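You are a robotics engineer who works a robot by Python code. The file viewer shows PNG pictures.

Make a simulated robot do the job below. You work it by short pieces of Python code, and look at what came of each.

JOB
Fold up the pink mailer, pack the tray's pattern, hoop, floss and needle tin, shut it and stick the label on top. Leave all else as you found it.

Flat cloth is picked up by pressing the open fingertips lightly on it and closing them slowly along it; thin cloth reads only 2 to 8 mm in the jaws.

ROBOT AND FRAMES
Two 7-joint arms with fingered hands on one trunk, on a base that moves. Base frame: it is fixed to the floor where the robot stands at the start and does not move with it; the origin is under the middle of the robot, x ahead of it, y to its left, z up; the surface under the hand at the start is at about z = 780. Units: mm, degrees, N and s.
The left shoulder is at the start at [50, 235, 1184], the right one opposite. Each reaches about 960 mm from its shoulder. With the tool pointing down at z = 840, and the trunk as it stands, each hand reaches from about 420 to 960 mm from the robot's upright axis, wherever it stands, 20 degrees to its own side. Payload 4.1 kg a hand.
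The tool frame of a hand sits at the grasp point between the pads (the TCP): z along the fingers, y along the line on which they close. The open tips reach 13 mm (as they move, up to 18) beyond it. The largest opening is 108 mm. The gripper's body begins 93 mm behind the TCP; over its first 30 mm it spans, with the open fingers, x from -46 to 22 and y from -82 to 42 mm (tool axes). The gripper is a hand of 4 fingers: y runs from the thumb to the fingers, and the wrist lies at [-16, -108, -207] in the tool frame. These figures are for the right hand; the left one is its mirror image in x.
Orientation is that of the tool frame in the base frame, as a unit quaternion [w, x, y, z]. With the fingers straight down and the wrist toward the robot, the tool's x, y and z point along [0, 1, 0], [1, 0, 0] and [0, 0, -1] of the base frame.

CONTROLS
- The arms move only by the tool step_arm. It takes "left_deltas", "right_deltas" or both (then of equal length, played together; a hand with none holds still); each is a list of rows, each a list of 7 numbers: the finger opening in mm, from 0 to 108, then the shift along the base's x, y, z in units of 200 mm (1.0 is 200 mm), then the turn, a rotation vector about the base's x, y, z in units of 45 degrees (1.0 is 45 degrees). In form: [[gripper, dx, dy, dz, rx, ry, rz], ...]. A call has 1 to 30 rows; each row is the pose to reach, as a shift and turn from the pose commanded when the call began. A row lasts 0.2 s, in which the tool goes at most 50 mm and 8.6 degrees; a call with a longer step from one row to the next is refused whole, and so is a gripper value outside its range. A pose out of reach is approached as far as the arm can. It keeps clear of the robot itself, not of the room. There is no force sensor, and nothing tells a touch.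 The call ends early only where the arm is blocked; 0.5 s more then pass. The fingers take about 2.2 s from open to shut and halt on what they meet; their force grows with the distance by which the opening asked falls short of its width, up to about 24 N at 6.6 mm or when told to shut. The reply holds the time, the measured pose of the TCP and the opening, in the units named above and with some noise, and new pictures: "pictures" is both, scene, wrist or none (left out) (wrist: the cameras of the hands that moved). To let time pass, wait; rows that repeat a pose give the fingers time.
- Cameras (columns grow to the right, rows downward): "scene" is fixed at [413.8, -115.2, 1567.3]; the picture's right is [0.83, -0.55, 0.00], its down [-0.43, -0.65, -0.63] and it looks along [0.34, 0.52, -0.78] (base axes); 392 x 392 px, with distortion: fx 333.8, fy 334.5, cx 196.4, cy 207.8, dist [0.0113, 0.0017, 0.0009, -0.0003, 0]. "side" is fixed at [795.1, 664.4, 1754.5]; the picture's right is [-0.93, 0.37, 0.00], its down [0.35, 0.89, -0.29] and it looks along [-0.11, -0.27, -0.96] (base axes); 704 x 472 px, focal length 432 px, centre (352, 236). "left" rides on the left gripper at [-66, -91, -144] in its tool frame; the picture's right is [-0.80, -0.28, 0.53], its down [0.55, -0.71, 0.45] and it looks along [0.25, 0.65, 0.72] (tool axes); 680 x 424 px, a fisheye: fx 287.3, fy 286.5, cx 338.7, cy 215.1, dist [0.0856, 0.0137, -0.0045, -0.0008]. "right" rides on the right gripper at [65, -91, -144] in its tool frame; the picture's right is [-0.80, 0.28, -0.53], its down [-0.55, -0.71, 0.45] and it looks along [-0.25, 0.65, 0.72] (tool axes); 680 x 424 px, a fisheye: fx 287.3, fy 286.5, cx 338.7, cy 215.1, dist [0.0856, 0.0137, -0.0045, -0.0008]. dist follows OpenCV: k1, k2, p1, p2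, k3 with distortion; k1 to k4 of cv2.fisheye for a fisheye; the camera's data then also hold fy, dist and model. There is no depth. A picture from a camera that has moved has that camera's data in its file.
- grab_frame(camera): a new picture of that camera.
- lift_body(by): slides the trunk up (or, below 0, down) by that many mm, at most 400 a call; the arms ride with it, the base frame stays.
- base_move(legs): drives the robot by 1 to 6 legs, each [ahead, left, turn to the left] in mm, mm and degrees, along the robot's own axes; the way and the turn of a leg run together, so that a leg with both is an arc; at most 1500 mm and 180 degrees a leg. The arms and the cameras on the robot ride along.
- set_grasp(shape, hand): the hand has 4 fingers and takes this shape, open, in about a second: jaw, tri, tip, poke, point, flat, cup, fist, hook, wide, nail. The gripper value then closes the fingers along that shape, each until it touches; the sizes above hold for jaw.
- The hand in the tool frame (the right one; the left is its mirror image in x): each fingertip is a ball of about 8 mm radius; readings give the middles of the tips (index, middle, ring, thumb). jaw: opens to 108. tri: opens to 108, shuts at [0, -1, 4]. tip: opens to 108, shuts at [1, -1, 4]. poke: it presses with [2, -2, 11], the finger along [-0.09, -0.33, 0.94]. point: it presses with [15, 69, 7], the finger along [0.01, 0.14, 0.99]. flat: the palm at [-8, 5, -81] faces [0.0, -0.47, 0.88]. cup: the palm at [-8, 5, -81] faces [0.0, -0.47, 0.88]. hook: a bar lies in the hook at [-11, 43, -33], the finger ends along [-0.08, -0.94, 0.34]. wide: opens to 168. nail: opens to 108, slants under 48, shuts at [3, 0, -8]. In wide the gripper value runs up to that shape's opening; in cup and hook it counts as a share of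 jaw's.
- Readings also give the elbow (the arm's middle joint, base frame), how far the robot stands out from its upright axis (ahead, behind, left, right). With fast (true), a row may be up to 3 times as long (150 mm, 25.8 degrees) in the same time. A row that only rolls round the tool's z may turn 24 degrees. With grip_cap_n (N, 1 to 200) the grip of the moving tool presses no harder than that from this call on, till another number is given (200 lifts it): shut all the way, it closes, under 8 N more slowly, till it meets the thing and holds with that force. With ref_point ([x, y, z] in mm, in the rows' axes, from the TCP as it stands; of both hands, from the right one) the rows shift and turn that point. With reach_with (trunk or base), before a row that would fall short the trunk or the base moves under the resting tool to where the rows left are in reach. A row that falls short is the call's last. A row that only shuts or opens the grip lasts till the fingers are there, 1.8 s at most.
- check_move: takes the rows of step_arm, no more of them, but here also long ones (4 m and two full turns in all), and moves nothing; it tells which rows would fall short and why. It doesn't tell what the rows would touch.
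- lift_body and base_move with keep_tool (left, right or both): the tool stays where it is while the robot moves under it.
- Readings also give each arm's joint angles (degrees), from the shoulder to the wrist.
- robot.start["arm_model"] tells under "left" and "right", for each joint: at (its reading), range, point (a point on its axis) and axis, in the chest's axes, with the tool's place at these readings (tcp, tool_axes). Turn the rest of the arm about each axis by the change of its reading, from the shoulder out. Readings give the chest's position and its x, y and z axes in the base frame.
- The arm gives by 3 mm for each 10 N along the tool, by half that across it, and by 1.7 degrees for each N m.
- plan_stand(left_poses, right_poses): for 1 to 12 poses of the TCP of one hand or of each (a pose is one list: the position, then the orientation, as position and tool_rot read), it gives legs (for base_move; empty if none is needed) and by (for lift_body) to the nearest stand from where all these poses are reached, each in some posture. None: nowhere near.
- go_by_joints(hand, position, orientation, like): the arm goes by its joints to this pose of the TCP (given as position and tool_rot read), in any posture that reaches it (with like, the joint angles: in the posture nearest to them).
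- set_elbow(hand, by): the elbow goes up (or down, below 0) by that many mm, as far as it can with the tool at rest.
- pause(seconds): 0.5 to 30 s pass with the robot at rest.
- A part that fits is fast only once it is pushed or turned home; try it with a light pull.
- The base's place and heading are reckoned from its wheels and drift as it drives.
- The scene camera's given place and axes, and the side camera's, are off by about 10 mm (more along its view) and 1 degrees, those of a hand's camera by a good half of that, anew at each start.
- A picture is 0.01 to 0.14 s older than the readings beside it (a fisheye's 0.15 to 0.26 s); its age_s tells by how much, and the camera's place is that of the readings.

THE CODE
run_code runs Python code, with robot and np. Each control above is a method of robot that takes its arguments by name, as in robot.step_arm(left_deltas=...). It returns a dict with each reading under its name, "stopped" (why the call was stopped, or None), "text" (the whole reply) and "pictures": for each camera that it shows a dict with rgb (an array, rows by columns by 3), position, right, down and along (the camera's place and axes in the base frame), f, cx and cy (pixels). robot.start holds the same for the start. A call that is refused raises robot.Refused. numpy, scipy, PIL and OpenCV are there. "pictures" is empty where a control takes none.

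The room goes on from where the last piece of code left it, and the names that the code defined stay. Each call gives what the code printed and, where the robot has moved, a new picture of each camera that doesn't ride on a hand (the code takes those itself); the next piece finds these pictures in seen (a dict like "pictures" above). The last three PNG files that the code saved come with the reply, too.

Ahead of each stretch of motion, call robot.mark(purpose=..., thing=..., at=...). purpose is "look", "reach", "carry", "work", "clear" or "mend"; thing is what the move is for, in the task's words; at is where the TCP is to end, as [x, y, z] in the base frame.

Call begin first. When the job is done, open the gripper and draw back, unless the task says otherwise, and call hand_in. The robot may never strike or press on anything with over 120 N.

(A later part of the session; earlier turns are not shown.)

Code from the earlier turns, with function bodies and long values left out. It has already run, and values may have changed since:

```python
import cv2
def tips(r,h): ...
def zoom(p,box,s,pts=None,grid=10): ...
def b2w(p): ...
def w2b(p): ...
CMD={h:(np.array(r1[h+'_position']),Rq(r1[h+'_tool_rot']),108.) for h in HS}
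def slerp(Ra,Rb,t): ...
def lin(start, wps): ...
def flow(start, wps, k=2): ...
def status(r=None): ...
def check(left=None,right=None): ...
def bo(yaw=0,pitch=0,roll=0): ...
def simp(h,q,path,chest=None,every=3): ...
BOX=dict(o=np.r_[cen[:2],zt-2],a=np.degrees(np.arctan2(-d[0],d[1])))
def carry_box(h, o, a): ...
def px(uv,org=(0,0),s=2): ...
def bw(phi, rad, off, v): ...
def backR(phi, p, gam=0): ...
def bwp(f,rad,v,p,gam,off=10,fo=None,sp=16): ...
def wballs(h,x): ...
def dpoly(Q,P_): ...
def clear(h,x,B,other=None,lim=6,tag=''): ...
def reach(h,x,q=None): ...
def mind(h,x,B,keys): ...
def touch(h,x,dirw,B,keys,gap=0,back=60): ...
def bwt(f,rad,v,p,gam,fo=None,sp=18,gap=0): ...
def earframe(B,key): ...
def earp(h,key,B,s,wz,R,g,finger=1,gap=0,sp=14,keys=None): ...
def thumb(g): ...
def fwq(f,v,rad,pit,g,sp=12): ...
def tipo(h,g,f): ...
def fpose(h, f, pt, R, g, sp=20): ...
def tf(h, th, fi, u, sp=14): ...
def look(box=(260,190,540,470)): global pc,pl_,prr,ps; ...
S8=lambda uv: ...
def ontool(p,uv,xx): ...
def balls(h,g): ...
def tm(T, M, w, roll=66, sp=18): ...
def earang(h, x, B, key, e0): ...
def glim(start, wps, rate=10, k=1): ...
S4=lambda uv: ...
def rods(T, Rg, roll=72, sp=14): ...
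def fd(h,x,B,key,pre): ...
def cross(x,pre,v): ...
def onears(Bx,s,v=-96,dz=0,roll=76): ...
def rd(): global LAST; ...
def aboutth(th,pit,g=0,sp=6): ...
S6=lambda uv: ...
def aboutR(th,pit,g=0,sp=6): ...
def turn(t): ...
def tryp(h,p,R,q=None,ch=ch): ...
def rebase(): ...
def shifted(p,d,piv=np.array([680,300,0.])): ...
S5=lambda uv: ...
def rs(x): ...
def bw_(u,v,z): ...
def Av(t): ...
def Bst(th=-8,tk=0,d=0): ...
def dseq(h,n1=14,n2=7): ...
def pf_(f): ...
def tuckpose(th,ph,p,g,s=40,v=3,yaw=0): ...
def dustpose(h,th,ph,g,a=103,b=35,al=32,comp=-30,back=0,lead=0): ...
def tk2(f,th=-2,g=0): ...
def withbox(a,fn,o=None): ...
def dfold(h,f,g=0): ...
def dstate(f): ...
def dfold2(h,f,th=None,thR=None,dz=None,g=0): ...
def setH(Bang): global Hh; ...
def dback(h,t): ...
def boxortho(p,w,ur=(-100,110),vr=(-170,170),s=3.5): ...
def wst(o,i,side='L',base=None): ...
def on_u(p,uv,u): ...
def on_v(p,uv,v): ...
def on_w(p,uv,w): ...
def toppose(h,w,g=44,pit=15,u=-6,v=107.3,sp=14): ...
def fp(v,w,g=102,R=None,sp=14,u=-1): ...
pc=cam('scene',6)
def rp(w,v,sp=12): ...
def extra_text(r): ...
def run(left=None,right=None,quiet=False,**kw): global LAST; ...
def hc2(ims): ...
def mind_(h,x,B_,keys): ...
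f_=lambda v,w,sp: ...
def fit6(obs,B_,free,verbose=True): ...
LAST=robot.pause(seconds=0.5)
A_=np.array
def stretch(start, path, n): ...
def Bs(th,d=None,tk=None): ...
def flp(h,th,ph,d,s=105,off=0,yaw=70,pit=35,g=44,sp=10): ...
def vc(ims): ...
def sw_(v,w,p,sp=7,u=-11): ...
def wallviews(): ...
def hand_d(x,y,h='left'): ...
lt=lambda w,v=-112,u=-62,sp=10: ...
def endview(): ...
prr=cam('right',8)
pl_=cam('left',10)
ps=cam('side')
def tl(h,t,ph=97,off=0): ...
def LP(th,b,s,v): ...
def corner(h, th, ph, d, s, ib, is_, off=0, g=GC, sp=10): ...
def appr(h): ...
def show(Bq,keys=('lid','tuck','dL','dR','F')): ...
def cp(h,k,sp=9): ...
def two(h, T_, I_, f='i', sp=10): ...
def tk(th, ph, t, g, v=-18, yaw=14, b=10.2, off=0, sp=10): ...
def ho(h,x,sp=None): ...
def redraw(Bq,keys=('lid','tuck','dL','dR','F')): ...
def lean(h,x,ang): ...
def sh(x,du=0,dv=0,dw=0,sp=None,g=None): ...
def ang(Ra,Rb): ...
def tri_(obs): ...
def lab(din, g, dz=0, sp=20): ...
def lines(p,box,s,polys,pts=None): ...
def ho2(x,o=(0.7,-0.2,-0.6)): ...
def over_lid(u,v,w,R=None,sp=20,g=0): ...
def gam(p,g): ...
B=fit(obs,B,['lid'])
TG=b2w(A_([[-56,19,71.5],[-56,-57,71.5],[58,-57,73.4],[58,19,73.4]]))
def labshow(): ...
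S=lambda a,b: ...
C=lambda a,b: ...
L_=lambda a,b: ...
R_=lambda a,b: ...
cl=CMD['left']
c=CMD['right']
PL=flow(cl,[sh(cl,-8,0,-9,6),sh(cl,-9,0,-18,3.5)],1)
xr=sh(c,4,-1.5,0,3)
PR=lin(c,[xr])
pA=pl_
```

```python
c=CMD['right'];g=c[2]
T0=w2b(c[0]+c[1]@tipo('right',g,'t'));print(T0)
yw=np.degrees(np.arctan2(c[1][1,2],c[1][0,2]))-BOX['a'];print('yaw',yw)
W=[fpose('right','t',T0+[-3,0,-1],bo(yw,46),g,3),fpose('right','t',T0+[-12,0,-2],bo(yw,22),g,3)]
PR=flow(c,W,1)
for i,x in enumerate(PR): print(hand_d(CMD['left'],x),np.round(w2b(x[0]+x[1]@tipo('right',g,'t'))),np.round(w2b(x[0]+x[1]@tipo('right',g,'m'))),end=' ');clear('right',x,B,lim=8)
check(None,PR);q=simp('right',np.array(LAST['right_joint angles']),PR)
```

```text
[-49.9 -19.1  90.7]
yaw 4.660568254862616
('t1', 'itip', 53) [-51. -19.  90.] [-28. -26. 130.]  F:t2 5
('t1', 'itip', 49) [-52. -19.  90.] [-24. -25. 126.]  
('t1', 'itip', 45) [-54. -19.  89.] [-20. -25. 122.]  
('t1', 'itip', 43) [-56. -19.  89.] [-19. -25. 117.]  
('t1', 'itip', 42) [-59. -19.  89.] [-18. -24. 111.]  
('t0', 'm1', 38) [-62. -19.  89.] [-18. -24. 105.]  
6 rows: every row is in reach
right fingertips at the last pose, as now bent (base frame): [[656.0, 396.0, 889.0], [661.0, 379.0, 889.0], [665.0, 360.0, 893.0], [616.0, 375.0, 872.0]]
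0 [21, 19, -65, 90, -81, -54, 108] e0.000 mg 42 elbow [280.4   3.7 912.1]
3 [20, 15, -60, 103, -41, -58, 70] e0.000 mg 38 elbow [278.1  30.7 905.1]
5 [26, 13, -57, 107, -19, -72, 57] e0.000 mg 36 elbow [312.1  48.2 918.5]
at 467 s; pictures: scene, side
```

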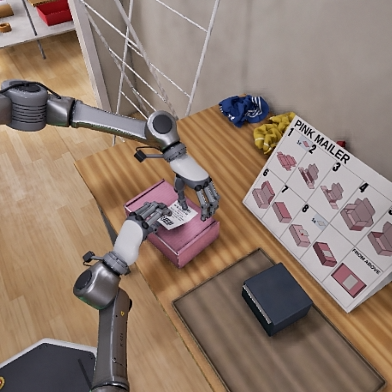

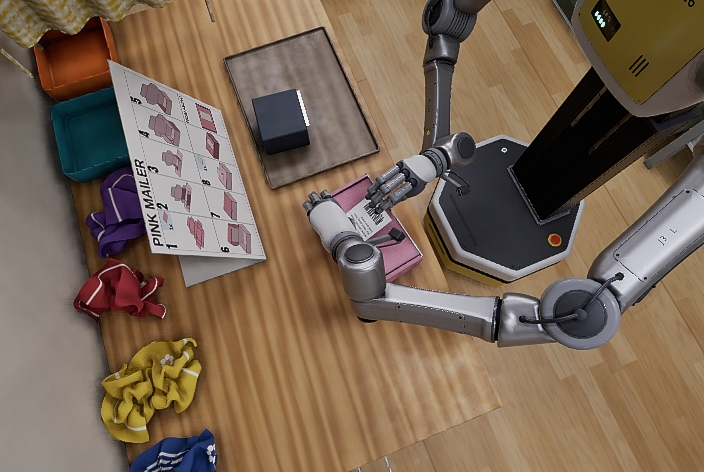

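```python
W=[fpose('right','t',T0+[-2,0,-1],bo(yw,46),g,3),fpose('right','t',T0+[-8,0,-2],bo(yw,22),g,3)]
PR=stretch(c,flow(c,W,1),9)
robot.mark(purpose="mend",thing="label",at=np.round(PR[-1][0]).tolist())
run(None,PR)
look();labshow()
```

```text
left pos [724.7 356.1 876.5] box [ 39.9 -55.3  94.9] err [ 0.2 -1.3  6. ] rot [ 0.3 -0.2  0. ] gap 62.0 q [59, 35, -72, 59, -50, 47, 115]
right pos [640.1 382.1 884.2] box [-39.2 -15.7 102.6] err [-1.8 -0.   2.4] rot [ 0.2 -0.3  0.1] gap 29.8 q [28, 16, -60, 108, -18, -73, 62]
[[36.1, -93.3, 101.7], [54.5, -91.5, 97.3], [72.2, -90.2, 98.1], [37.4, -19.7, 81.9]] [[-16.6, -4.5, 107.2], [-15.4, -22.8, 108.0], [-14.7, -41.9, 111.3], [-59.0, -18.5, 90.9]]
at 469 s; pictures: scene, side, a.png, b.png
```

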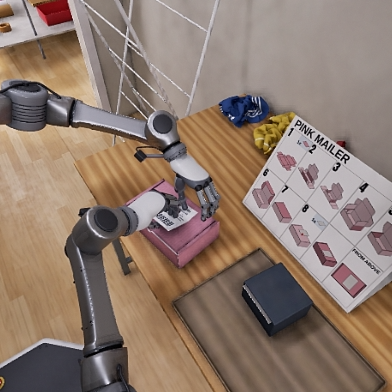

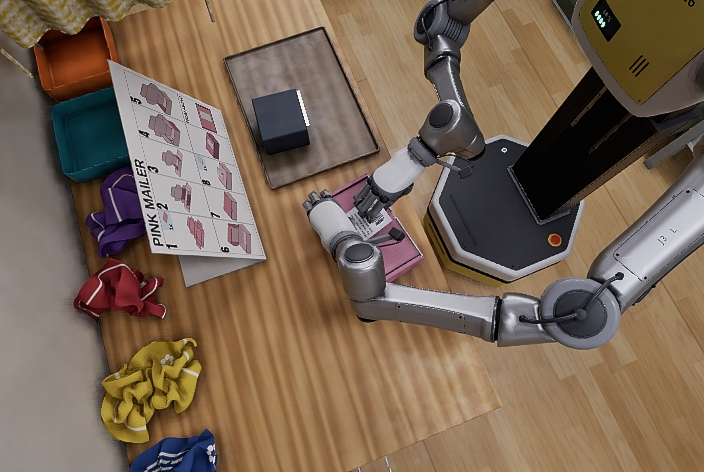

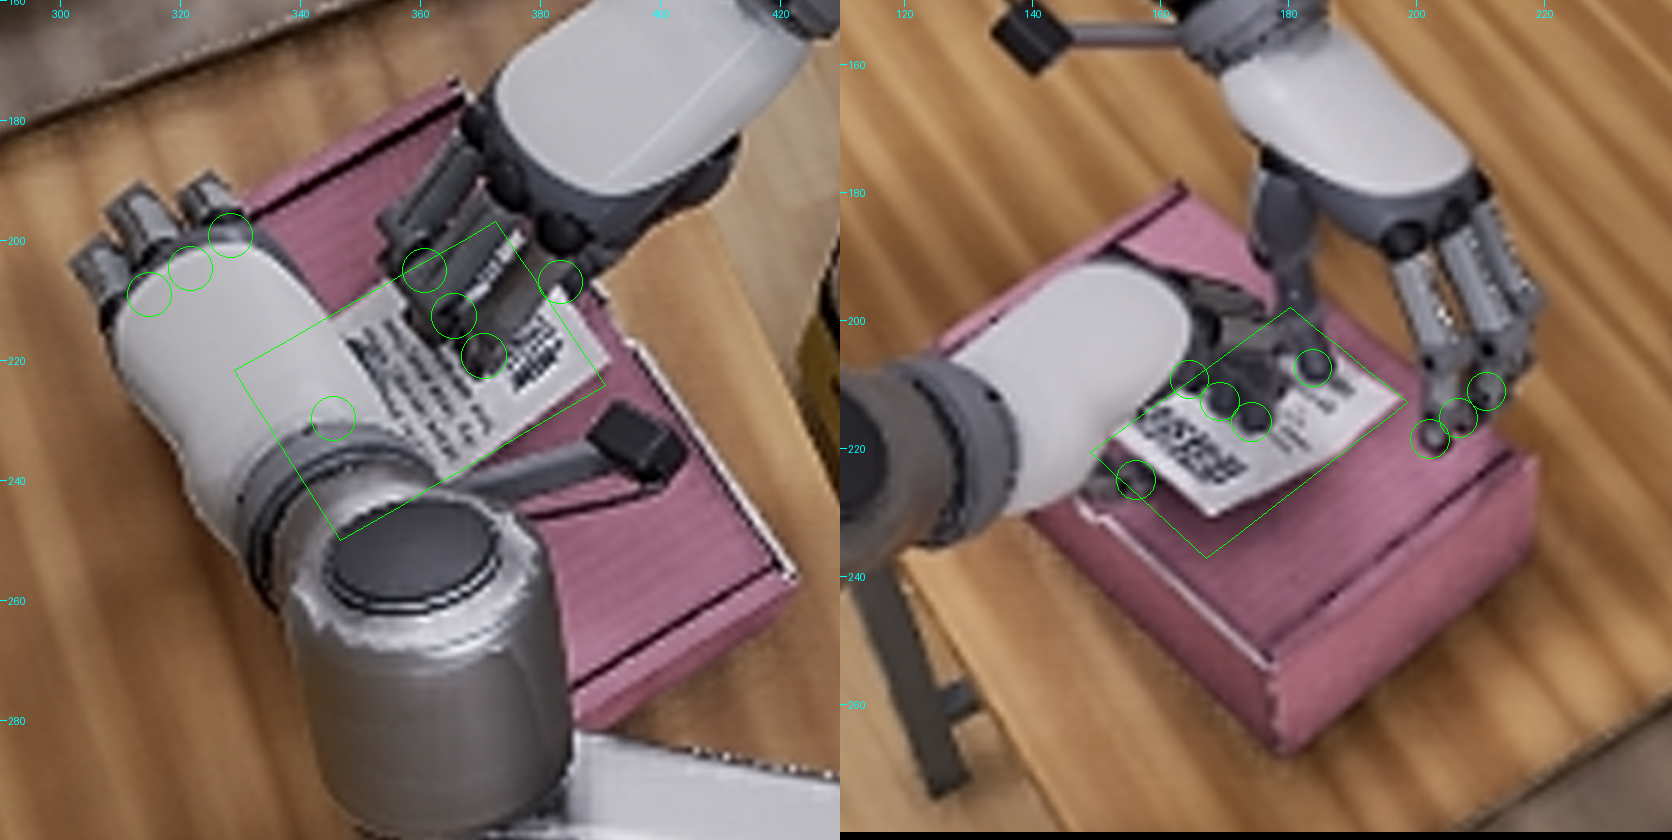

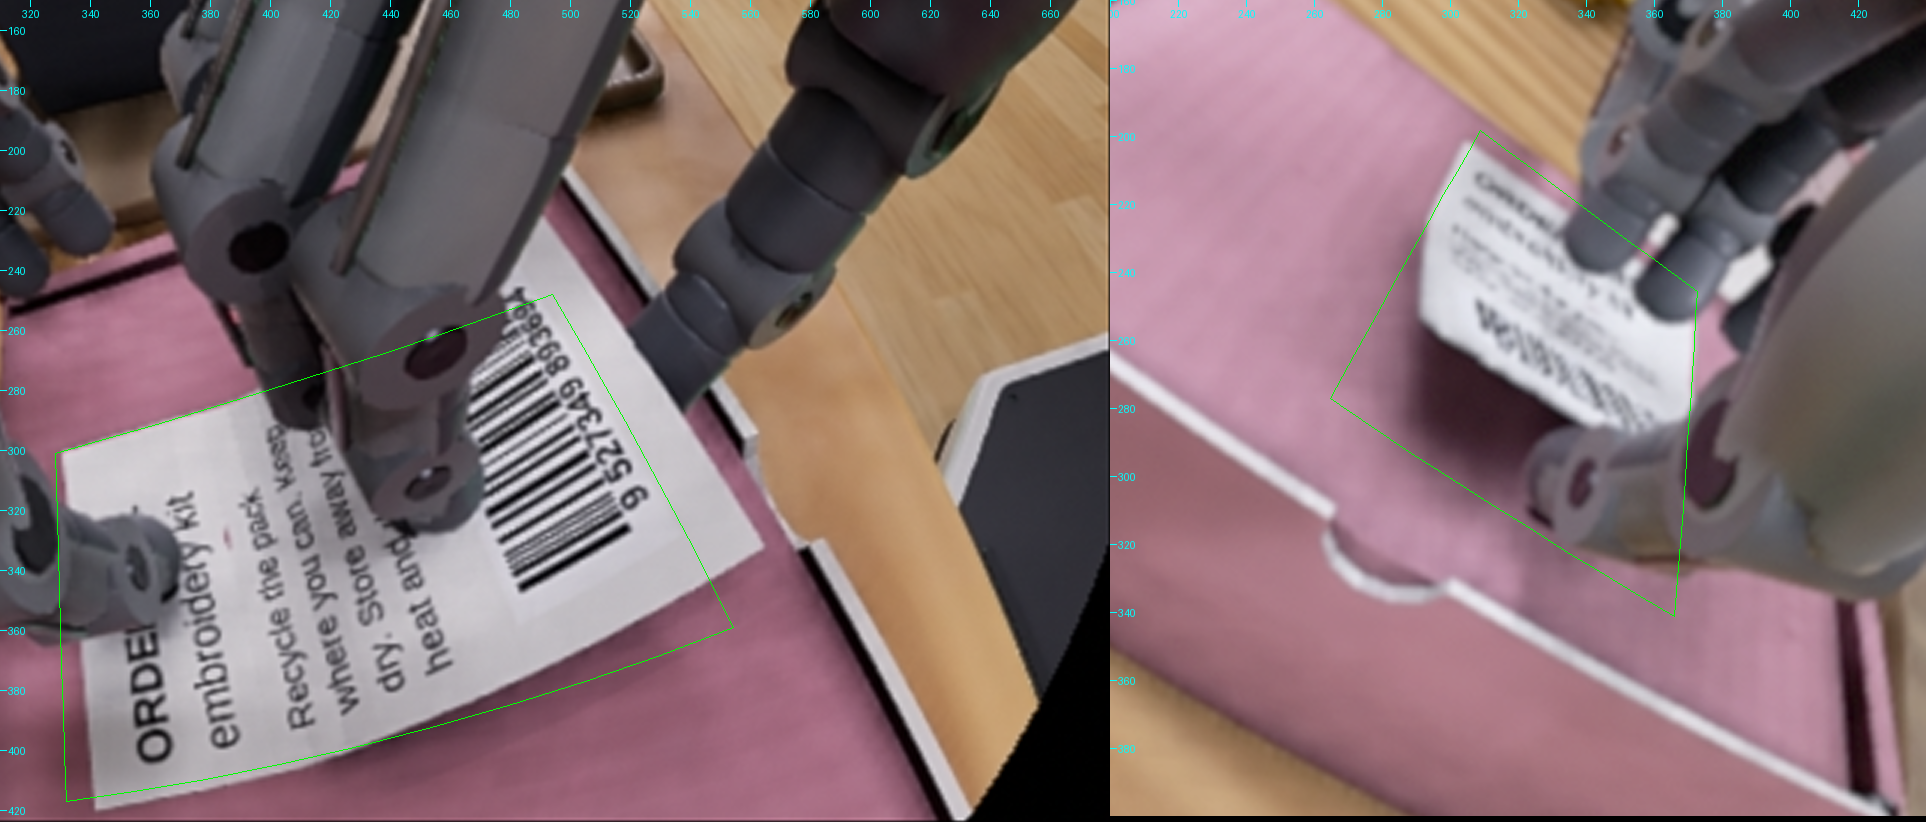

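```python
c=CMD['right'];RS=bo(0,20,0);GS=94
for ro in(-5,5):
    R_t=bo(0,20,ro);print(ro,{f:np.round((R_t@tipo('right',GS,f))[2],1) for f in 'imr'})
```

```text
-5 {'i': np.float64(13.9), 'm': np.float64(15.8), 'r': np.float64(21.2)}
5 {'i': np.float64(15.4), 'm': np.float64(14.0), 'r': np.float64(16.3)}
at 469 s; pictures: none, as the robot has not moved
```

```python
best=min((-5,5),key=lambda ro:np.ptp([(bo(0,20,ro)@tipo('right',GS,f))[2] for f in 'imr']));RS=bo(0,20,best);print(best)
def lidw(u): return 73.4-(74-u)*np.tan(np.radians(1.3))
W=[fpose('right','t',A_([-75,-18,90.]),slerp(c[1],RS,0.3),48,8),fpose('right','t',A_([-93,-16,74.]),slerp(c[1],RS,0.8),78,10),fpose('right','m',A_([8,-18,lidw(8)+8+9]),RS,GS,8)]
PR=glim(c,W,10,1)
for i,x in enumerate(PR): print(hand_d(CMD['left'],x),np.round(w2b(x[0]+x[1]@tipo('right',x[2],'t'))),np.round(w2b(x[0]+x[1]@tipo('right',x[2],'m'))),end=' ');clear('right',x,B,lim=8)
x=fpose('right','m',A_([10,-18,lidw(10)+8]),RS,GS,8);print(hand_d(CMD['left'],x));clear('right',x,B,lim=10)
x=fpose('right','m',A_([-52,-18,lidw(-52)+8]),RS,GS,8);clear('right',x,B,lim=20)
check(None,PR+lin(PR[-1],[x]))
```

```text
5
('t0', 'm1', 36) [-66. -19.  89.] [-15. -23. 109.]  
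('t1', 'i2', 37) [-74. -18.  88.] [-15. -22. 111.]  F:ttip 7
('t1', 'itip', 35) [-81. -18.  84.] [-12. -22. 110.]  F:ttip 6
('t1', 'itip', 31) [-87. -17.  79.] [ -9. -22. 107.]  F:ttip 7
('t1', 'itip', 27) [-92. -16.  73.] [ -4. -21. 104.]  
('t2', 'itip', 22) [-94. -14.  67.] [ -1. -20.  99.]  
('t2', 'itip', 18) [-94. -13.  60.] [  4. -19.  94.]  
('t2', 'itip', 14) [-95. -11.  54.] [  8. -18.  89.]  
('ttip', 'mtip', 12)
 lid:mtip 0
 F:rtip 12; lid:mtip 0; tuck:mtip 11
16 rows: every row is in reach
right fingertips at the last pose, as now bent (base frame): [[593.0, 393.0, 853.0], [596.0, 375.0, 851.0], [599.0, 356.0, 854.0], [552.0, 377.0, 837.0]]
at 469 s; pictures: scene, side
```

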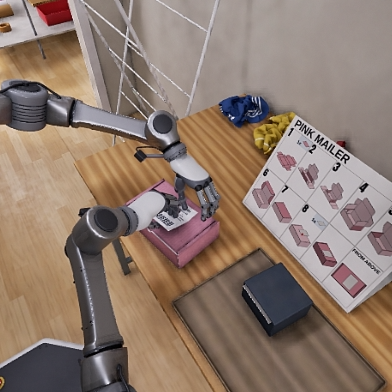

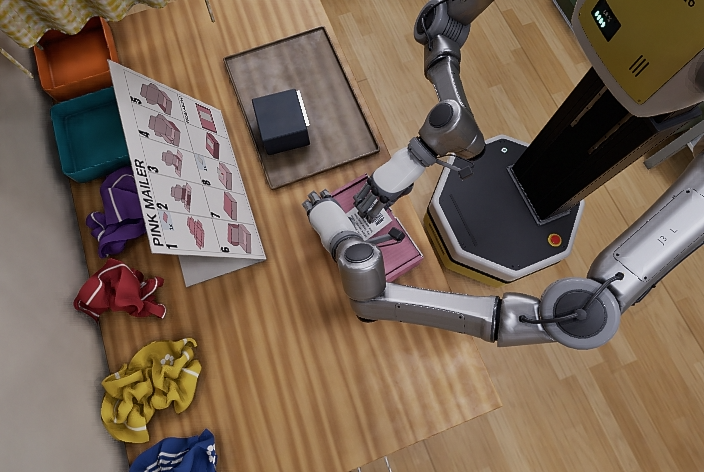

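```python
W=[fpose('right','t',A_([-77,-18,91.]),slerp(c[1],RS,0.3),48,9),fpose('right','t',A_([-97,-16,80.]),slerp(c[1],RS,0.8),78,11),ho('right',fpose('right','m',A_([6,-18,lidw(6)+8+10]),RS,GS,9))]
PR=glim(c,W,10,1)
robot.mark(purpose="reach",thing="label",at=np.round(PR[-1][0]).tolist())
run(None,PR)
look();labshow()
```

```text
left pos [724.7 356.3 876.7] box [ 40.  -55.1  95.1] err [ 0.2 -1.1  6.2] rot [ 0.4 -0.2 -0. ] gap 63.3 q [59, 35, -72, 58, -50, 47, 115]
right pos [630.9 388.8 857.9] box [-47.2  -7.6  76.3] err [-1.4 -0.4  3.5] rot [-0.1 -0.4  0.1] gap 84.6 q [25, 13, -60, 104, -20, -72, 67]
[[36.1, -93.1, 101.8], [54.5, -91.3, 97.4], [72.2, -90.0, 98.2], [37.4, -17.5, 81.8]] [[1.8, 1.0, 90.9], [0.5, -18.9, 89.2], [1.1, -37.3, 91.0], [-95.2, -11.7, 56.0]]
at 472 s; pictures: scene, side, a.png, b.png
```

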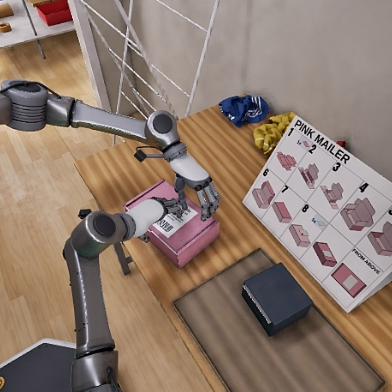

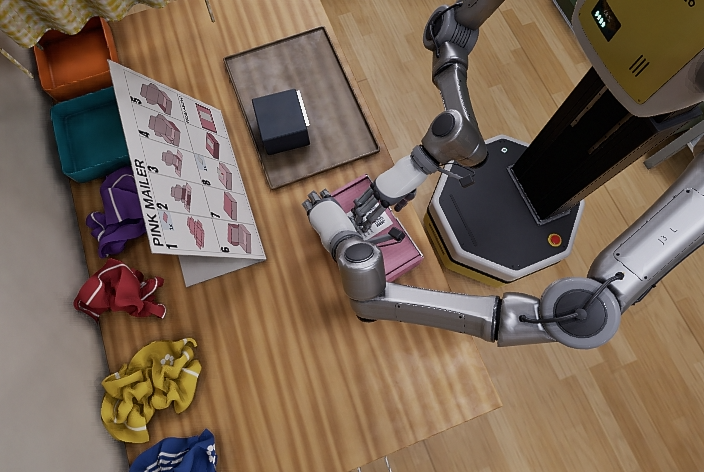

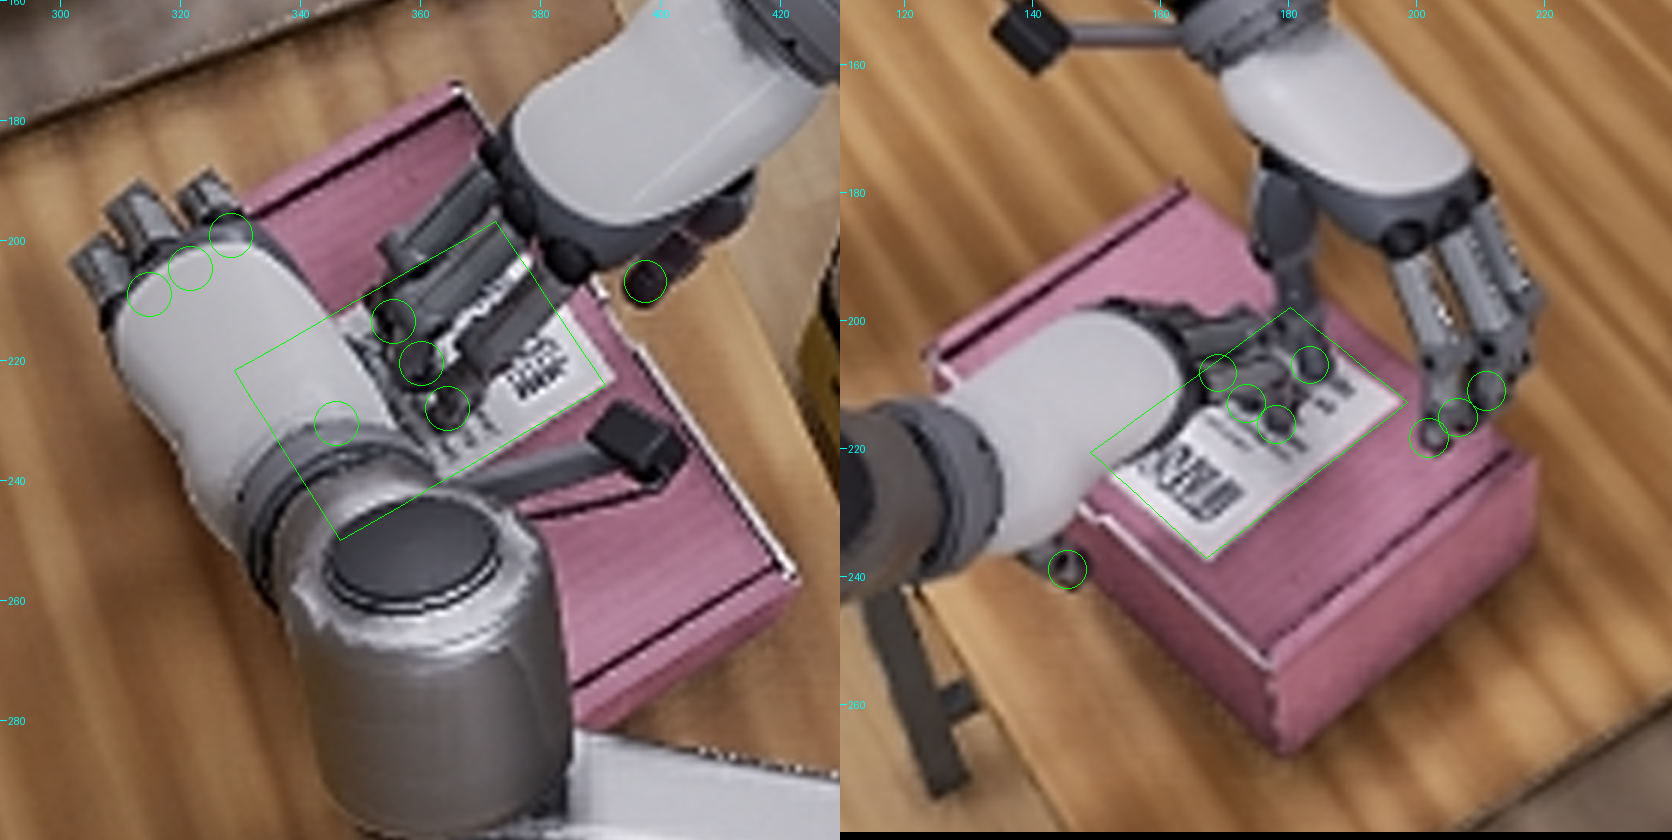

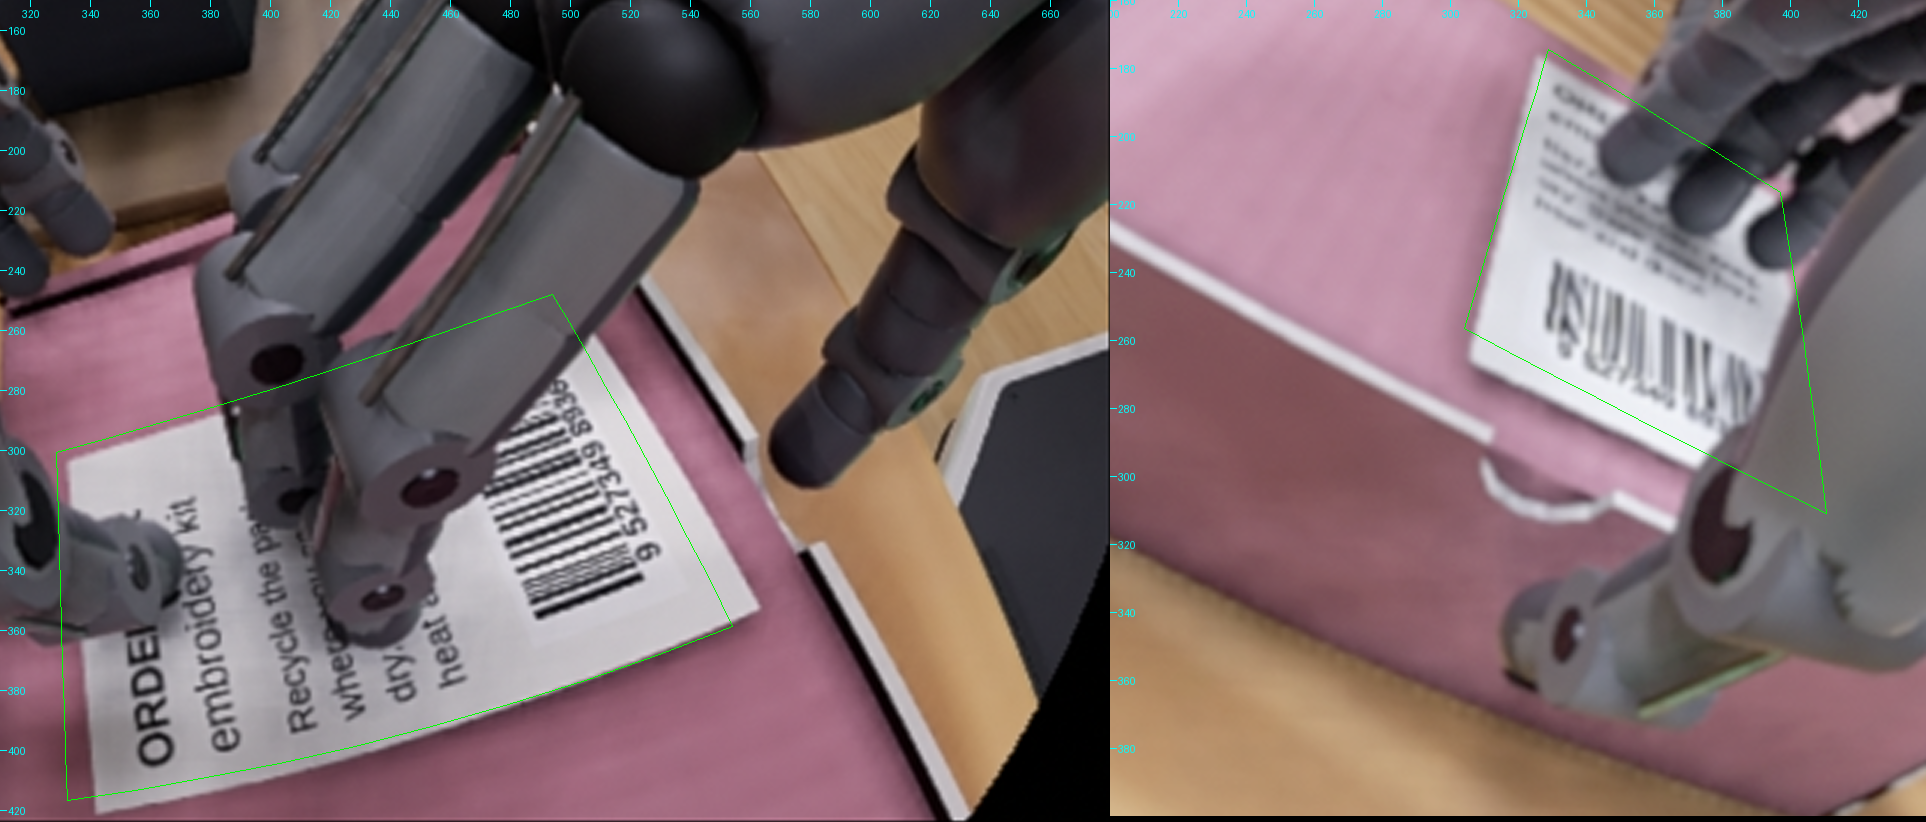

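```python
def lidw(u): return 73.4-(74-u)*np.tan(np.radians(1.7))
c=CMD['right']
def sm(u,d,sp): return ho('right',fpose('right','m',A_([u,-17,lidw(u)+7.6-d]),RS,GS,sp))
PR=lin(c,[sm(5,-3,6),sm(3,3,3),sm(0,3,2),sm(-12,2.4,6),sm(-42,2.4,8),sm(-48,3,3)])
print(len(PR))
robot.mark(purpose="work",thing="label",at=np.round(PR[-1][0]).tolist())
run(None,PR)
look();labshow()
```

```text
17
left pos [724.1 355.9 875.2] box [ 39.3 -55.4  93.6] err [-0.4 -1.5  4.7] rot [ 0.4 -0.1 -0. ] gap 60.4 q [59, 35, -72, 58, -50, 47, 114]
right pos [578.4 382.6 843.1] box [-100.    -5.    61.5] err [-0.5  1.4  4.1] rot [ 0.1 -1.1  0.1] gap 92.3 q [19, 14, -64, 110, -27, -73, 68]
[[35.4, -93.4, 100.3], [53.8, -91.6, 95.9], [71.6, -90.3, 96.8], [37.0, -19.0, 80.6]] [[-47.1, 2.5, 78.0], [-46.1, -15.2, 77.5], [-48.0, -34.2, 77.1], [-150.7, -9.9, 38.6]]
at 476 s; pictures: scene, side, a.png, b.png
```

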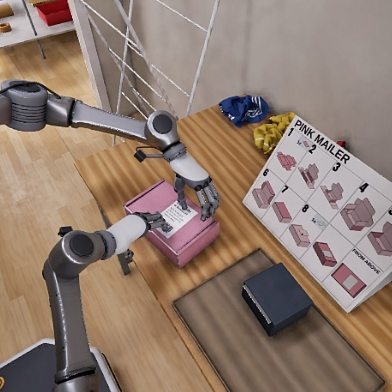

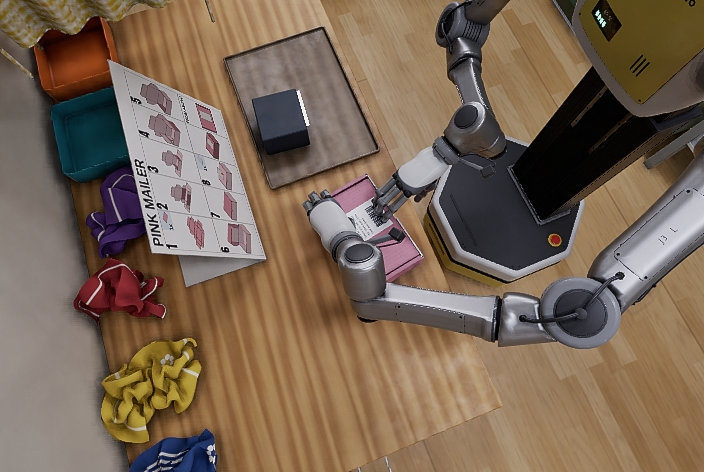

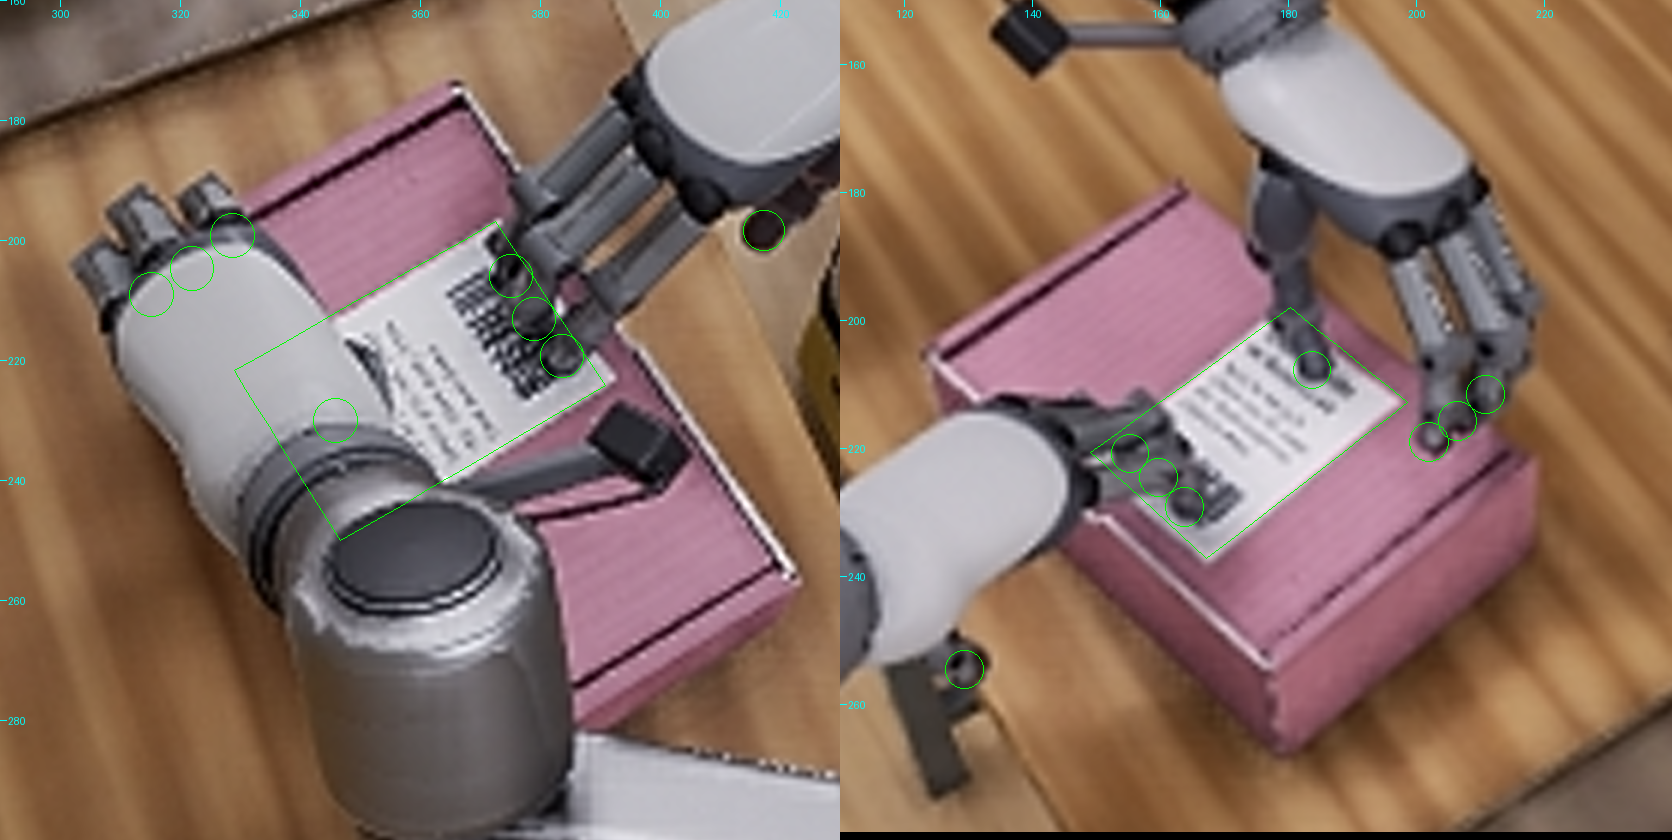

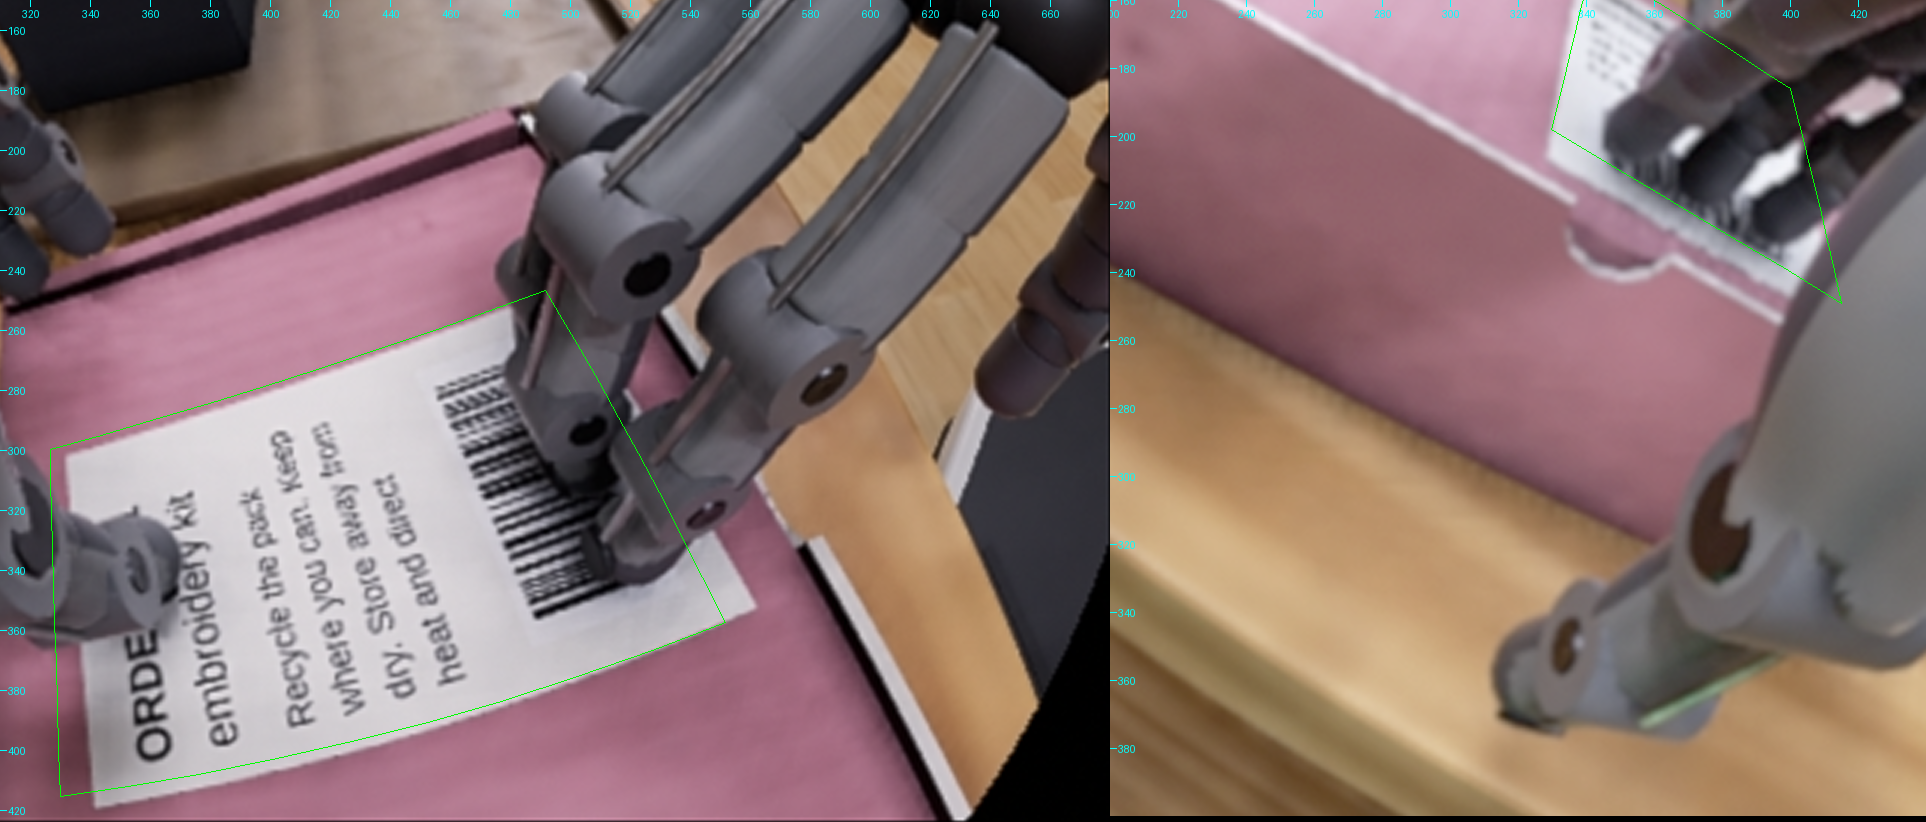

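```python
c=CMD['right']
PR=lin(c,[sm(-47,6.5,1.8),sm(-44,-7,7),sm(-5,-7,14),sm(-3,1,8),sm(-3,6.5,2.0)])
print(len(PR))
robot.mark(purpose="work",thing="label",at=np.round(PR[-1][0]).tolist())
run(None,PR);print(np.round(w2b(tips(LAST,'right')),1).tolist())
c=CMD['right'];XU=sh(c,-30,-8,62,20)
robot.mark(purpose="clear",thing="label",at=np.round(XU[0]).tolist())
run(None,flow(c,[sh(c,-3,0,14,7),XU],1))
look();labshow()
```

```text
13
left pos [724.1 355.9 875.7] box [ 39.3 -55.4  94.1] err [-0.4 -1.5  5.2] rot [ 0.3 -0.3  0. ] gap 61.5 q [59, 35, -72, 58, -50, 47, 114]
right pos [620.7 389.1 843.3] box [-57.2  -5.6  61.7] err [-2.6  0.4  6.5] rot [ 0.2 -1.4  0.2] gap 92.3 q [23, 13, -61, 104, -24, -70, 68]
[[-4.4, 2.0, 78.4], [-2.4, -17.0, 79.2], [-5.2, -34.7, 77.5], [-107.8, -10.6, 38.6]]
left pos [724.2 355.7 875.4] box [ 39.4 -55.6  93.8] err [-0.3 -1.7  4.9] rot [ 0.4 -0.1 -0. ] gap 61.1 q [59, 35, -72, 58, -50, 47, 115]
right pos [594.5 376.8 901.2] box [-85.  -13.4 119.6] err [-0.5  1.   2.4] rot [ 0.  -0.3 -0. ] gap 92.2 q [24, 14, -60, 116, -20, -81, 64]
[[35.5, -93.7, 100.5], [53.9, -91.9, 96.1], [71.6, -90.5, 97.0], [37.1, -19.2, 80.8]] [[-32.0, -6.0, 135.3], [-31.8, -25.0, 134.0], [-32.9, -42.7, 134.4], [-136.1, -18.2, 97.4]]
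at 480 s; pictures: scene, side, a.png, b.png
```

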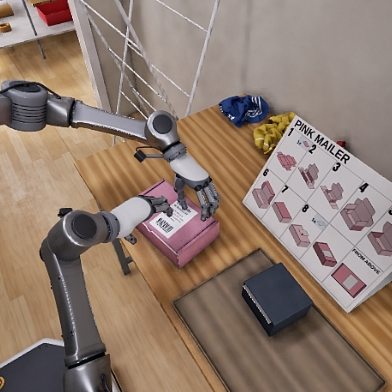

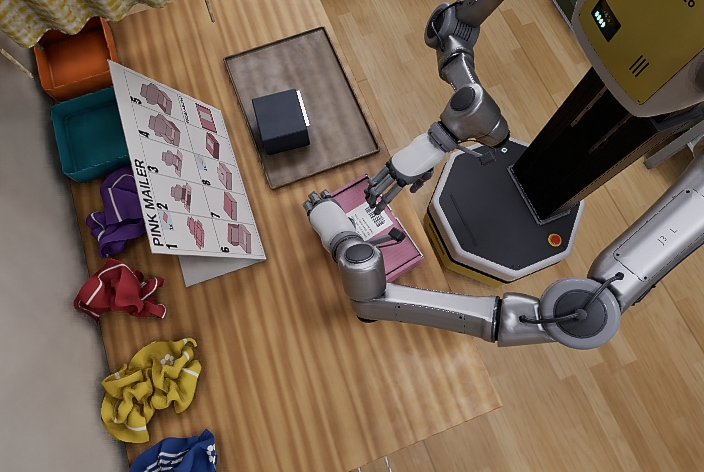

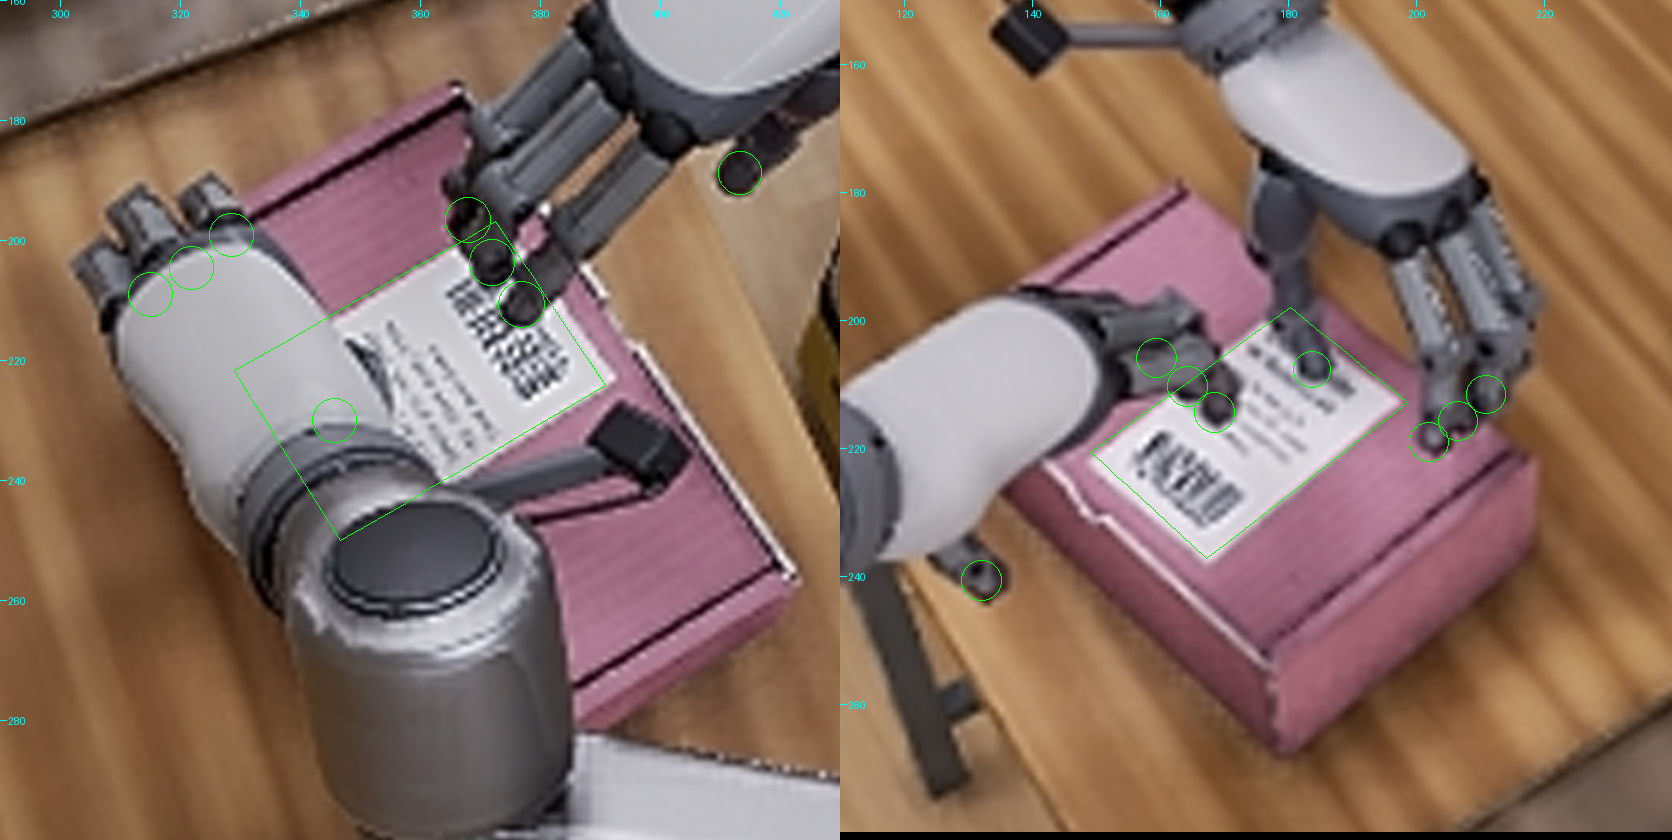

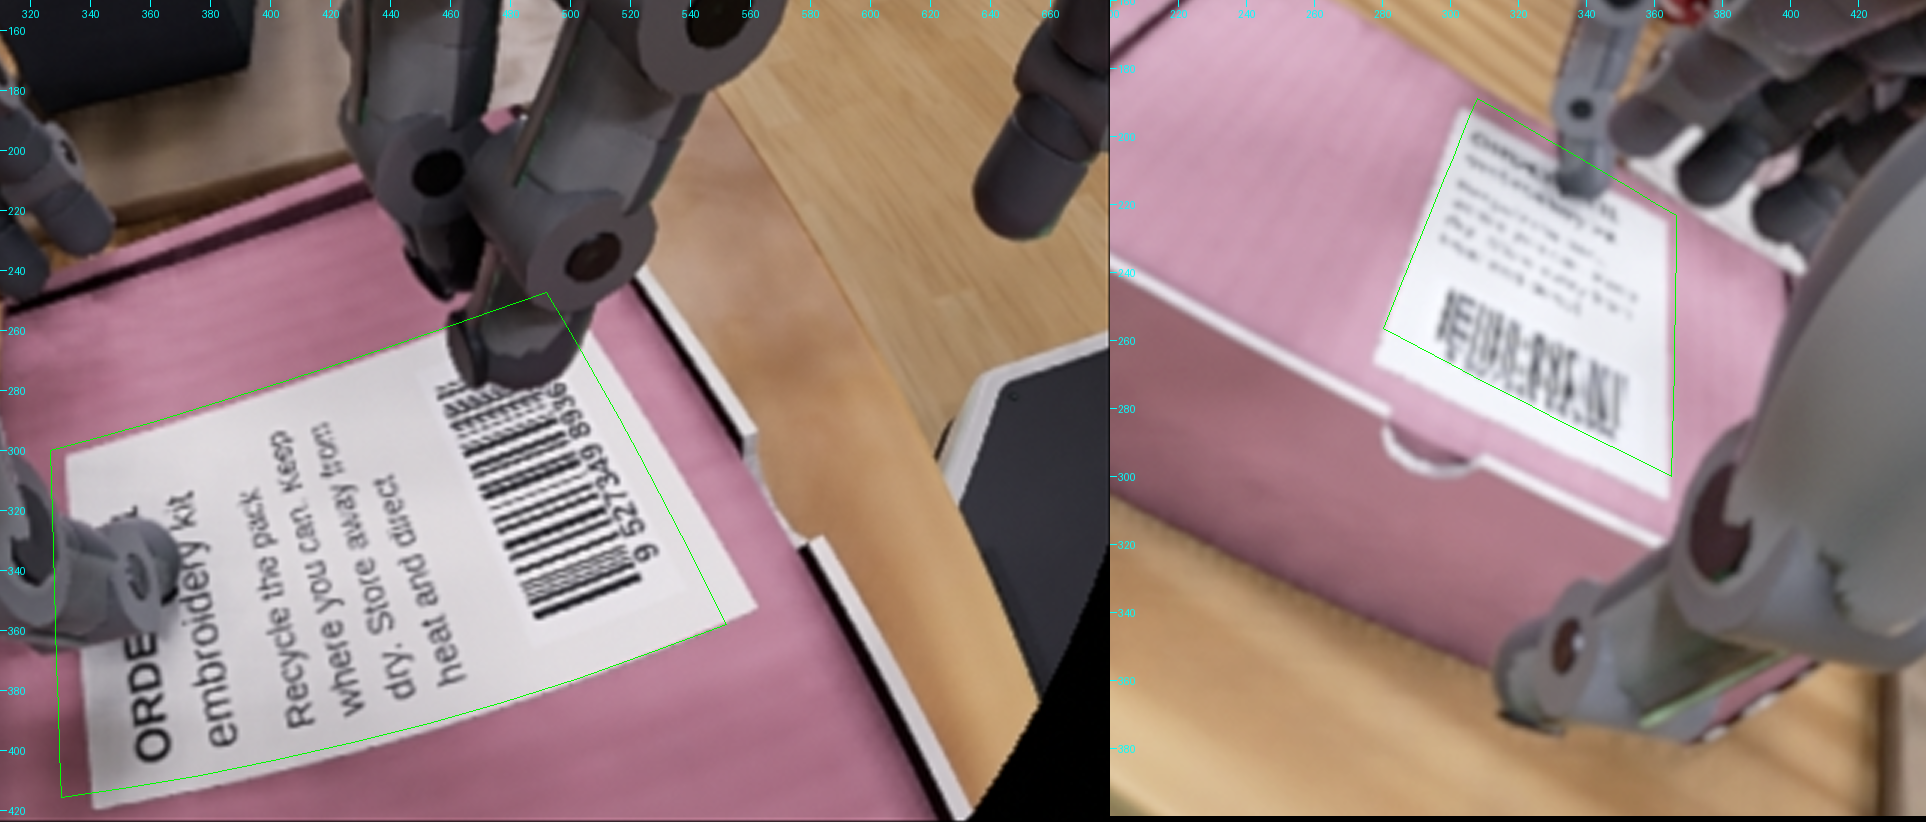

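```python
p0=robot.start['pictures']['side'];c0=robot.start['pictures']['scene']
a=p0['rgb'];b=ps['rgb']
box=(20,0,420,472)
hc2([zoom(dict(rgb=a),box,2.3,grid=50),zoom(dict(rgb=b),box,2.3,grid=50)]).save('a.png')
mix=np.stack([cv2.cvtColor(a,cv2.COLOR_RGB2GRAY),cv2.cvtColor(b,cv2.COLOR_RGB2GRAY),cv2.cvtColor(b,cv2.COLOR_RGB2GRAY)],-1)
zoom(dict(rgb=mix),(20,0,400,400),3.4,grid=20).save('b.png')
```

```text
at 480 s; pictures: a.png, b.png
```

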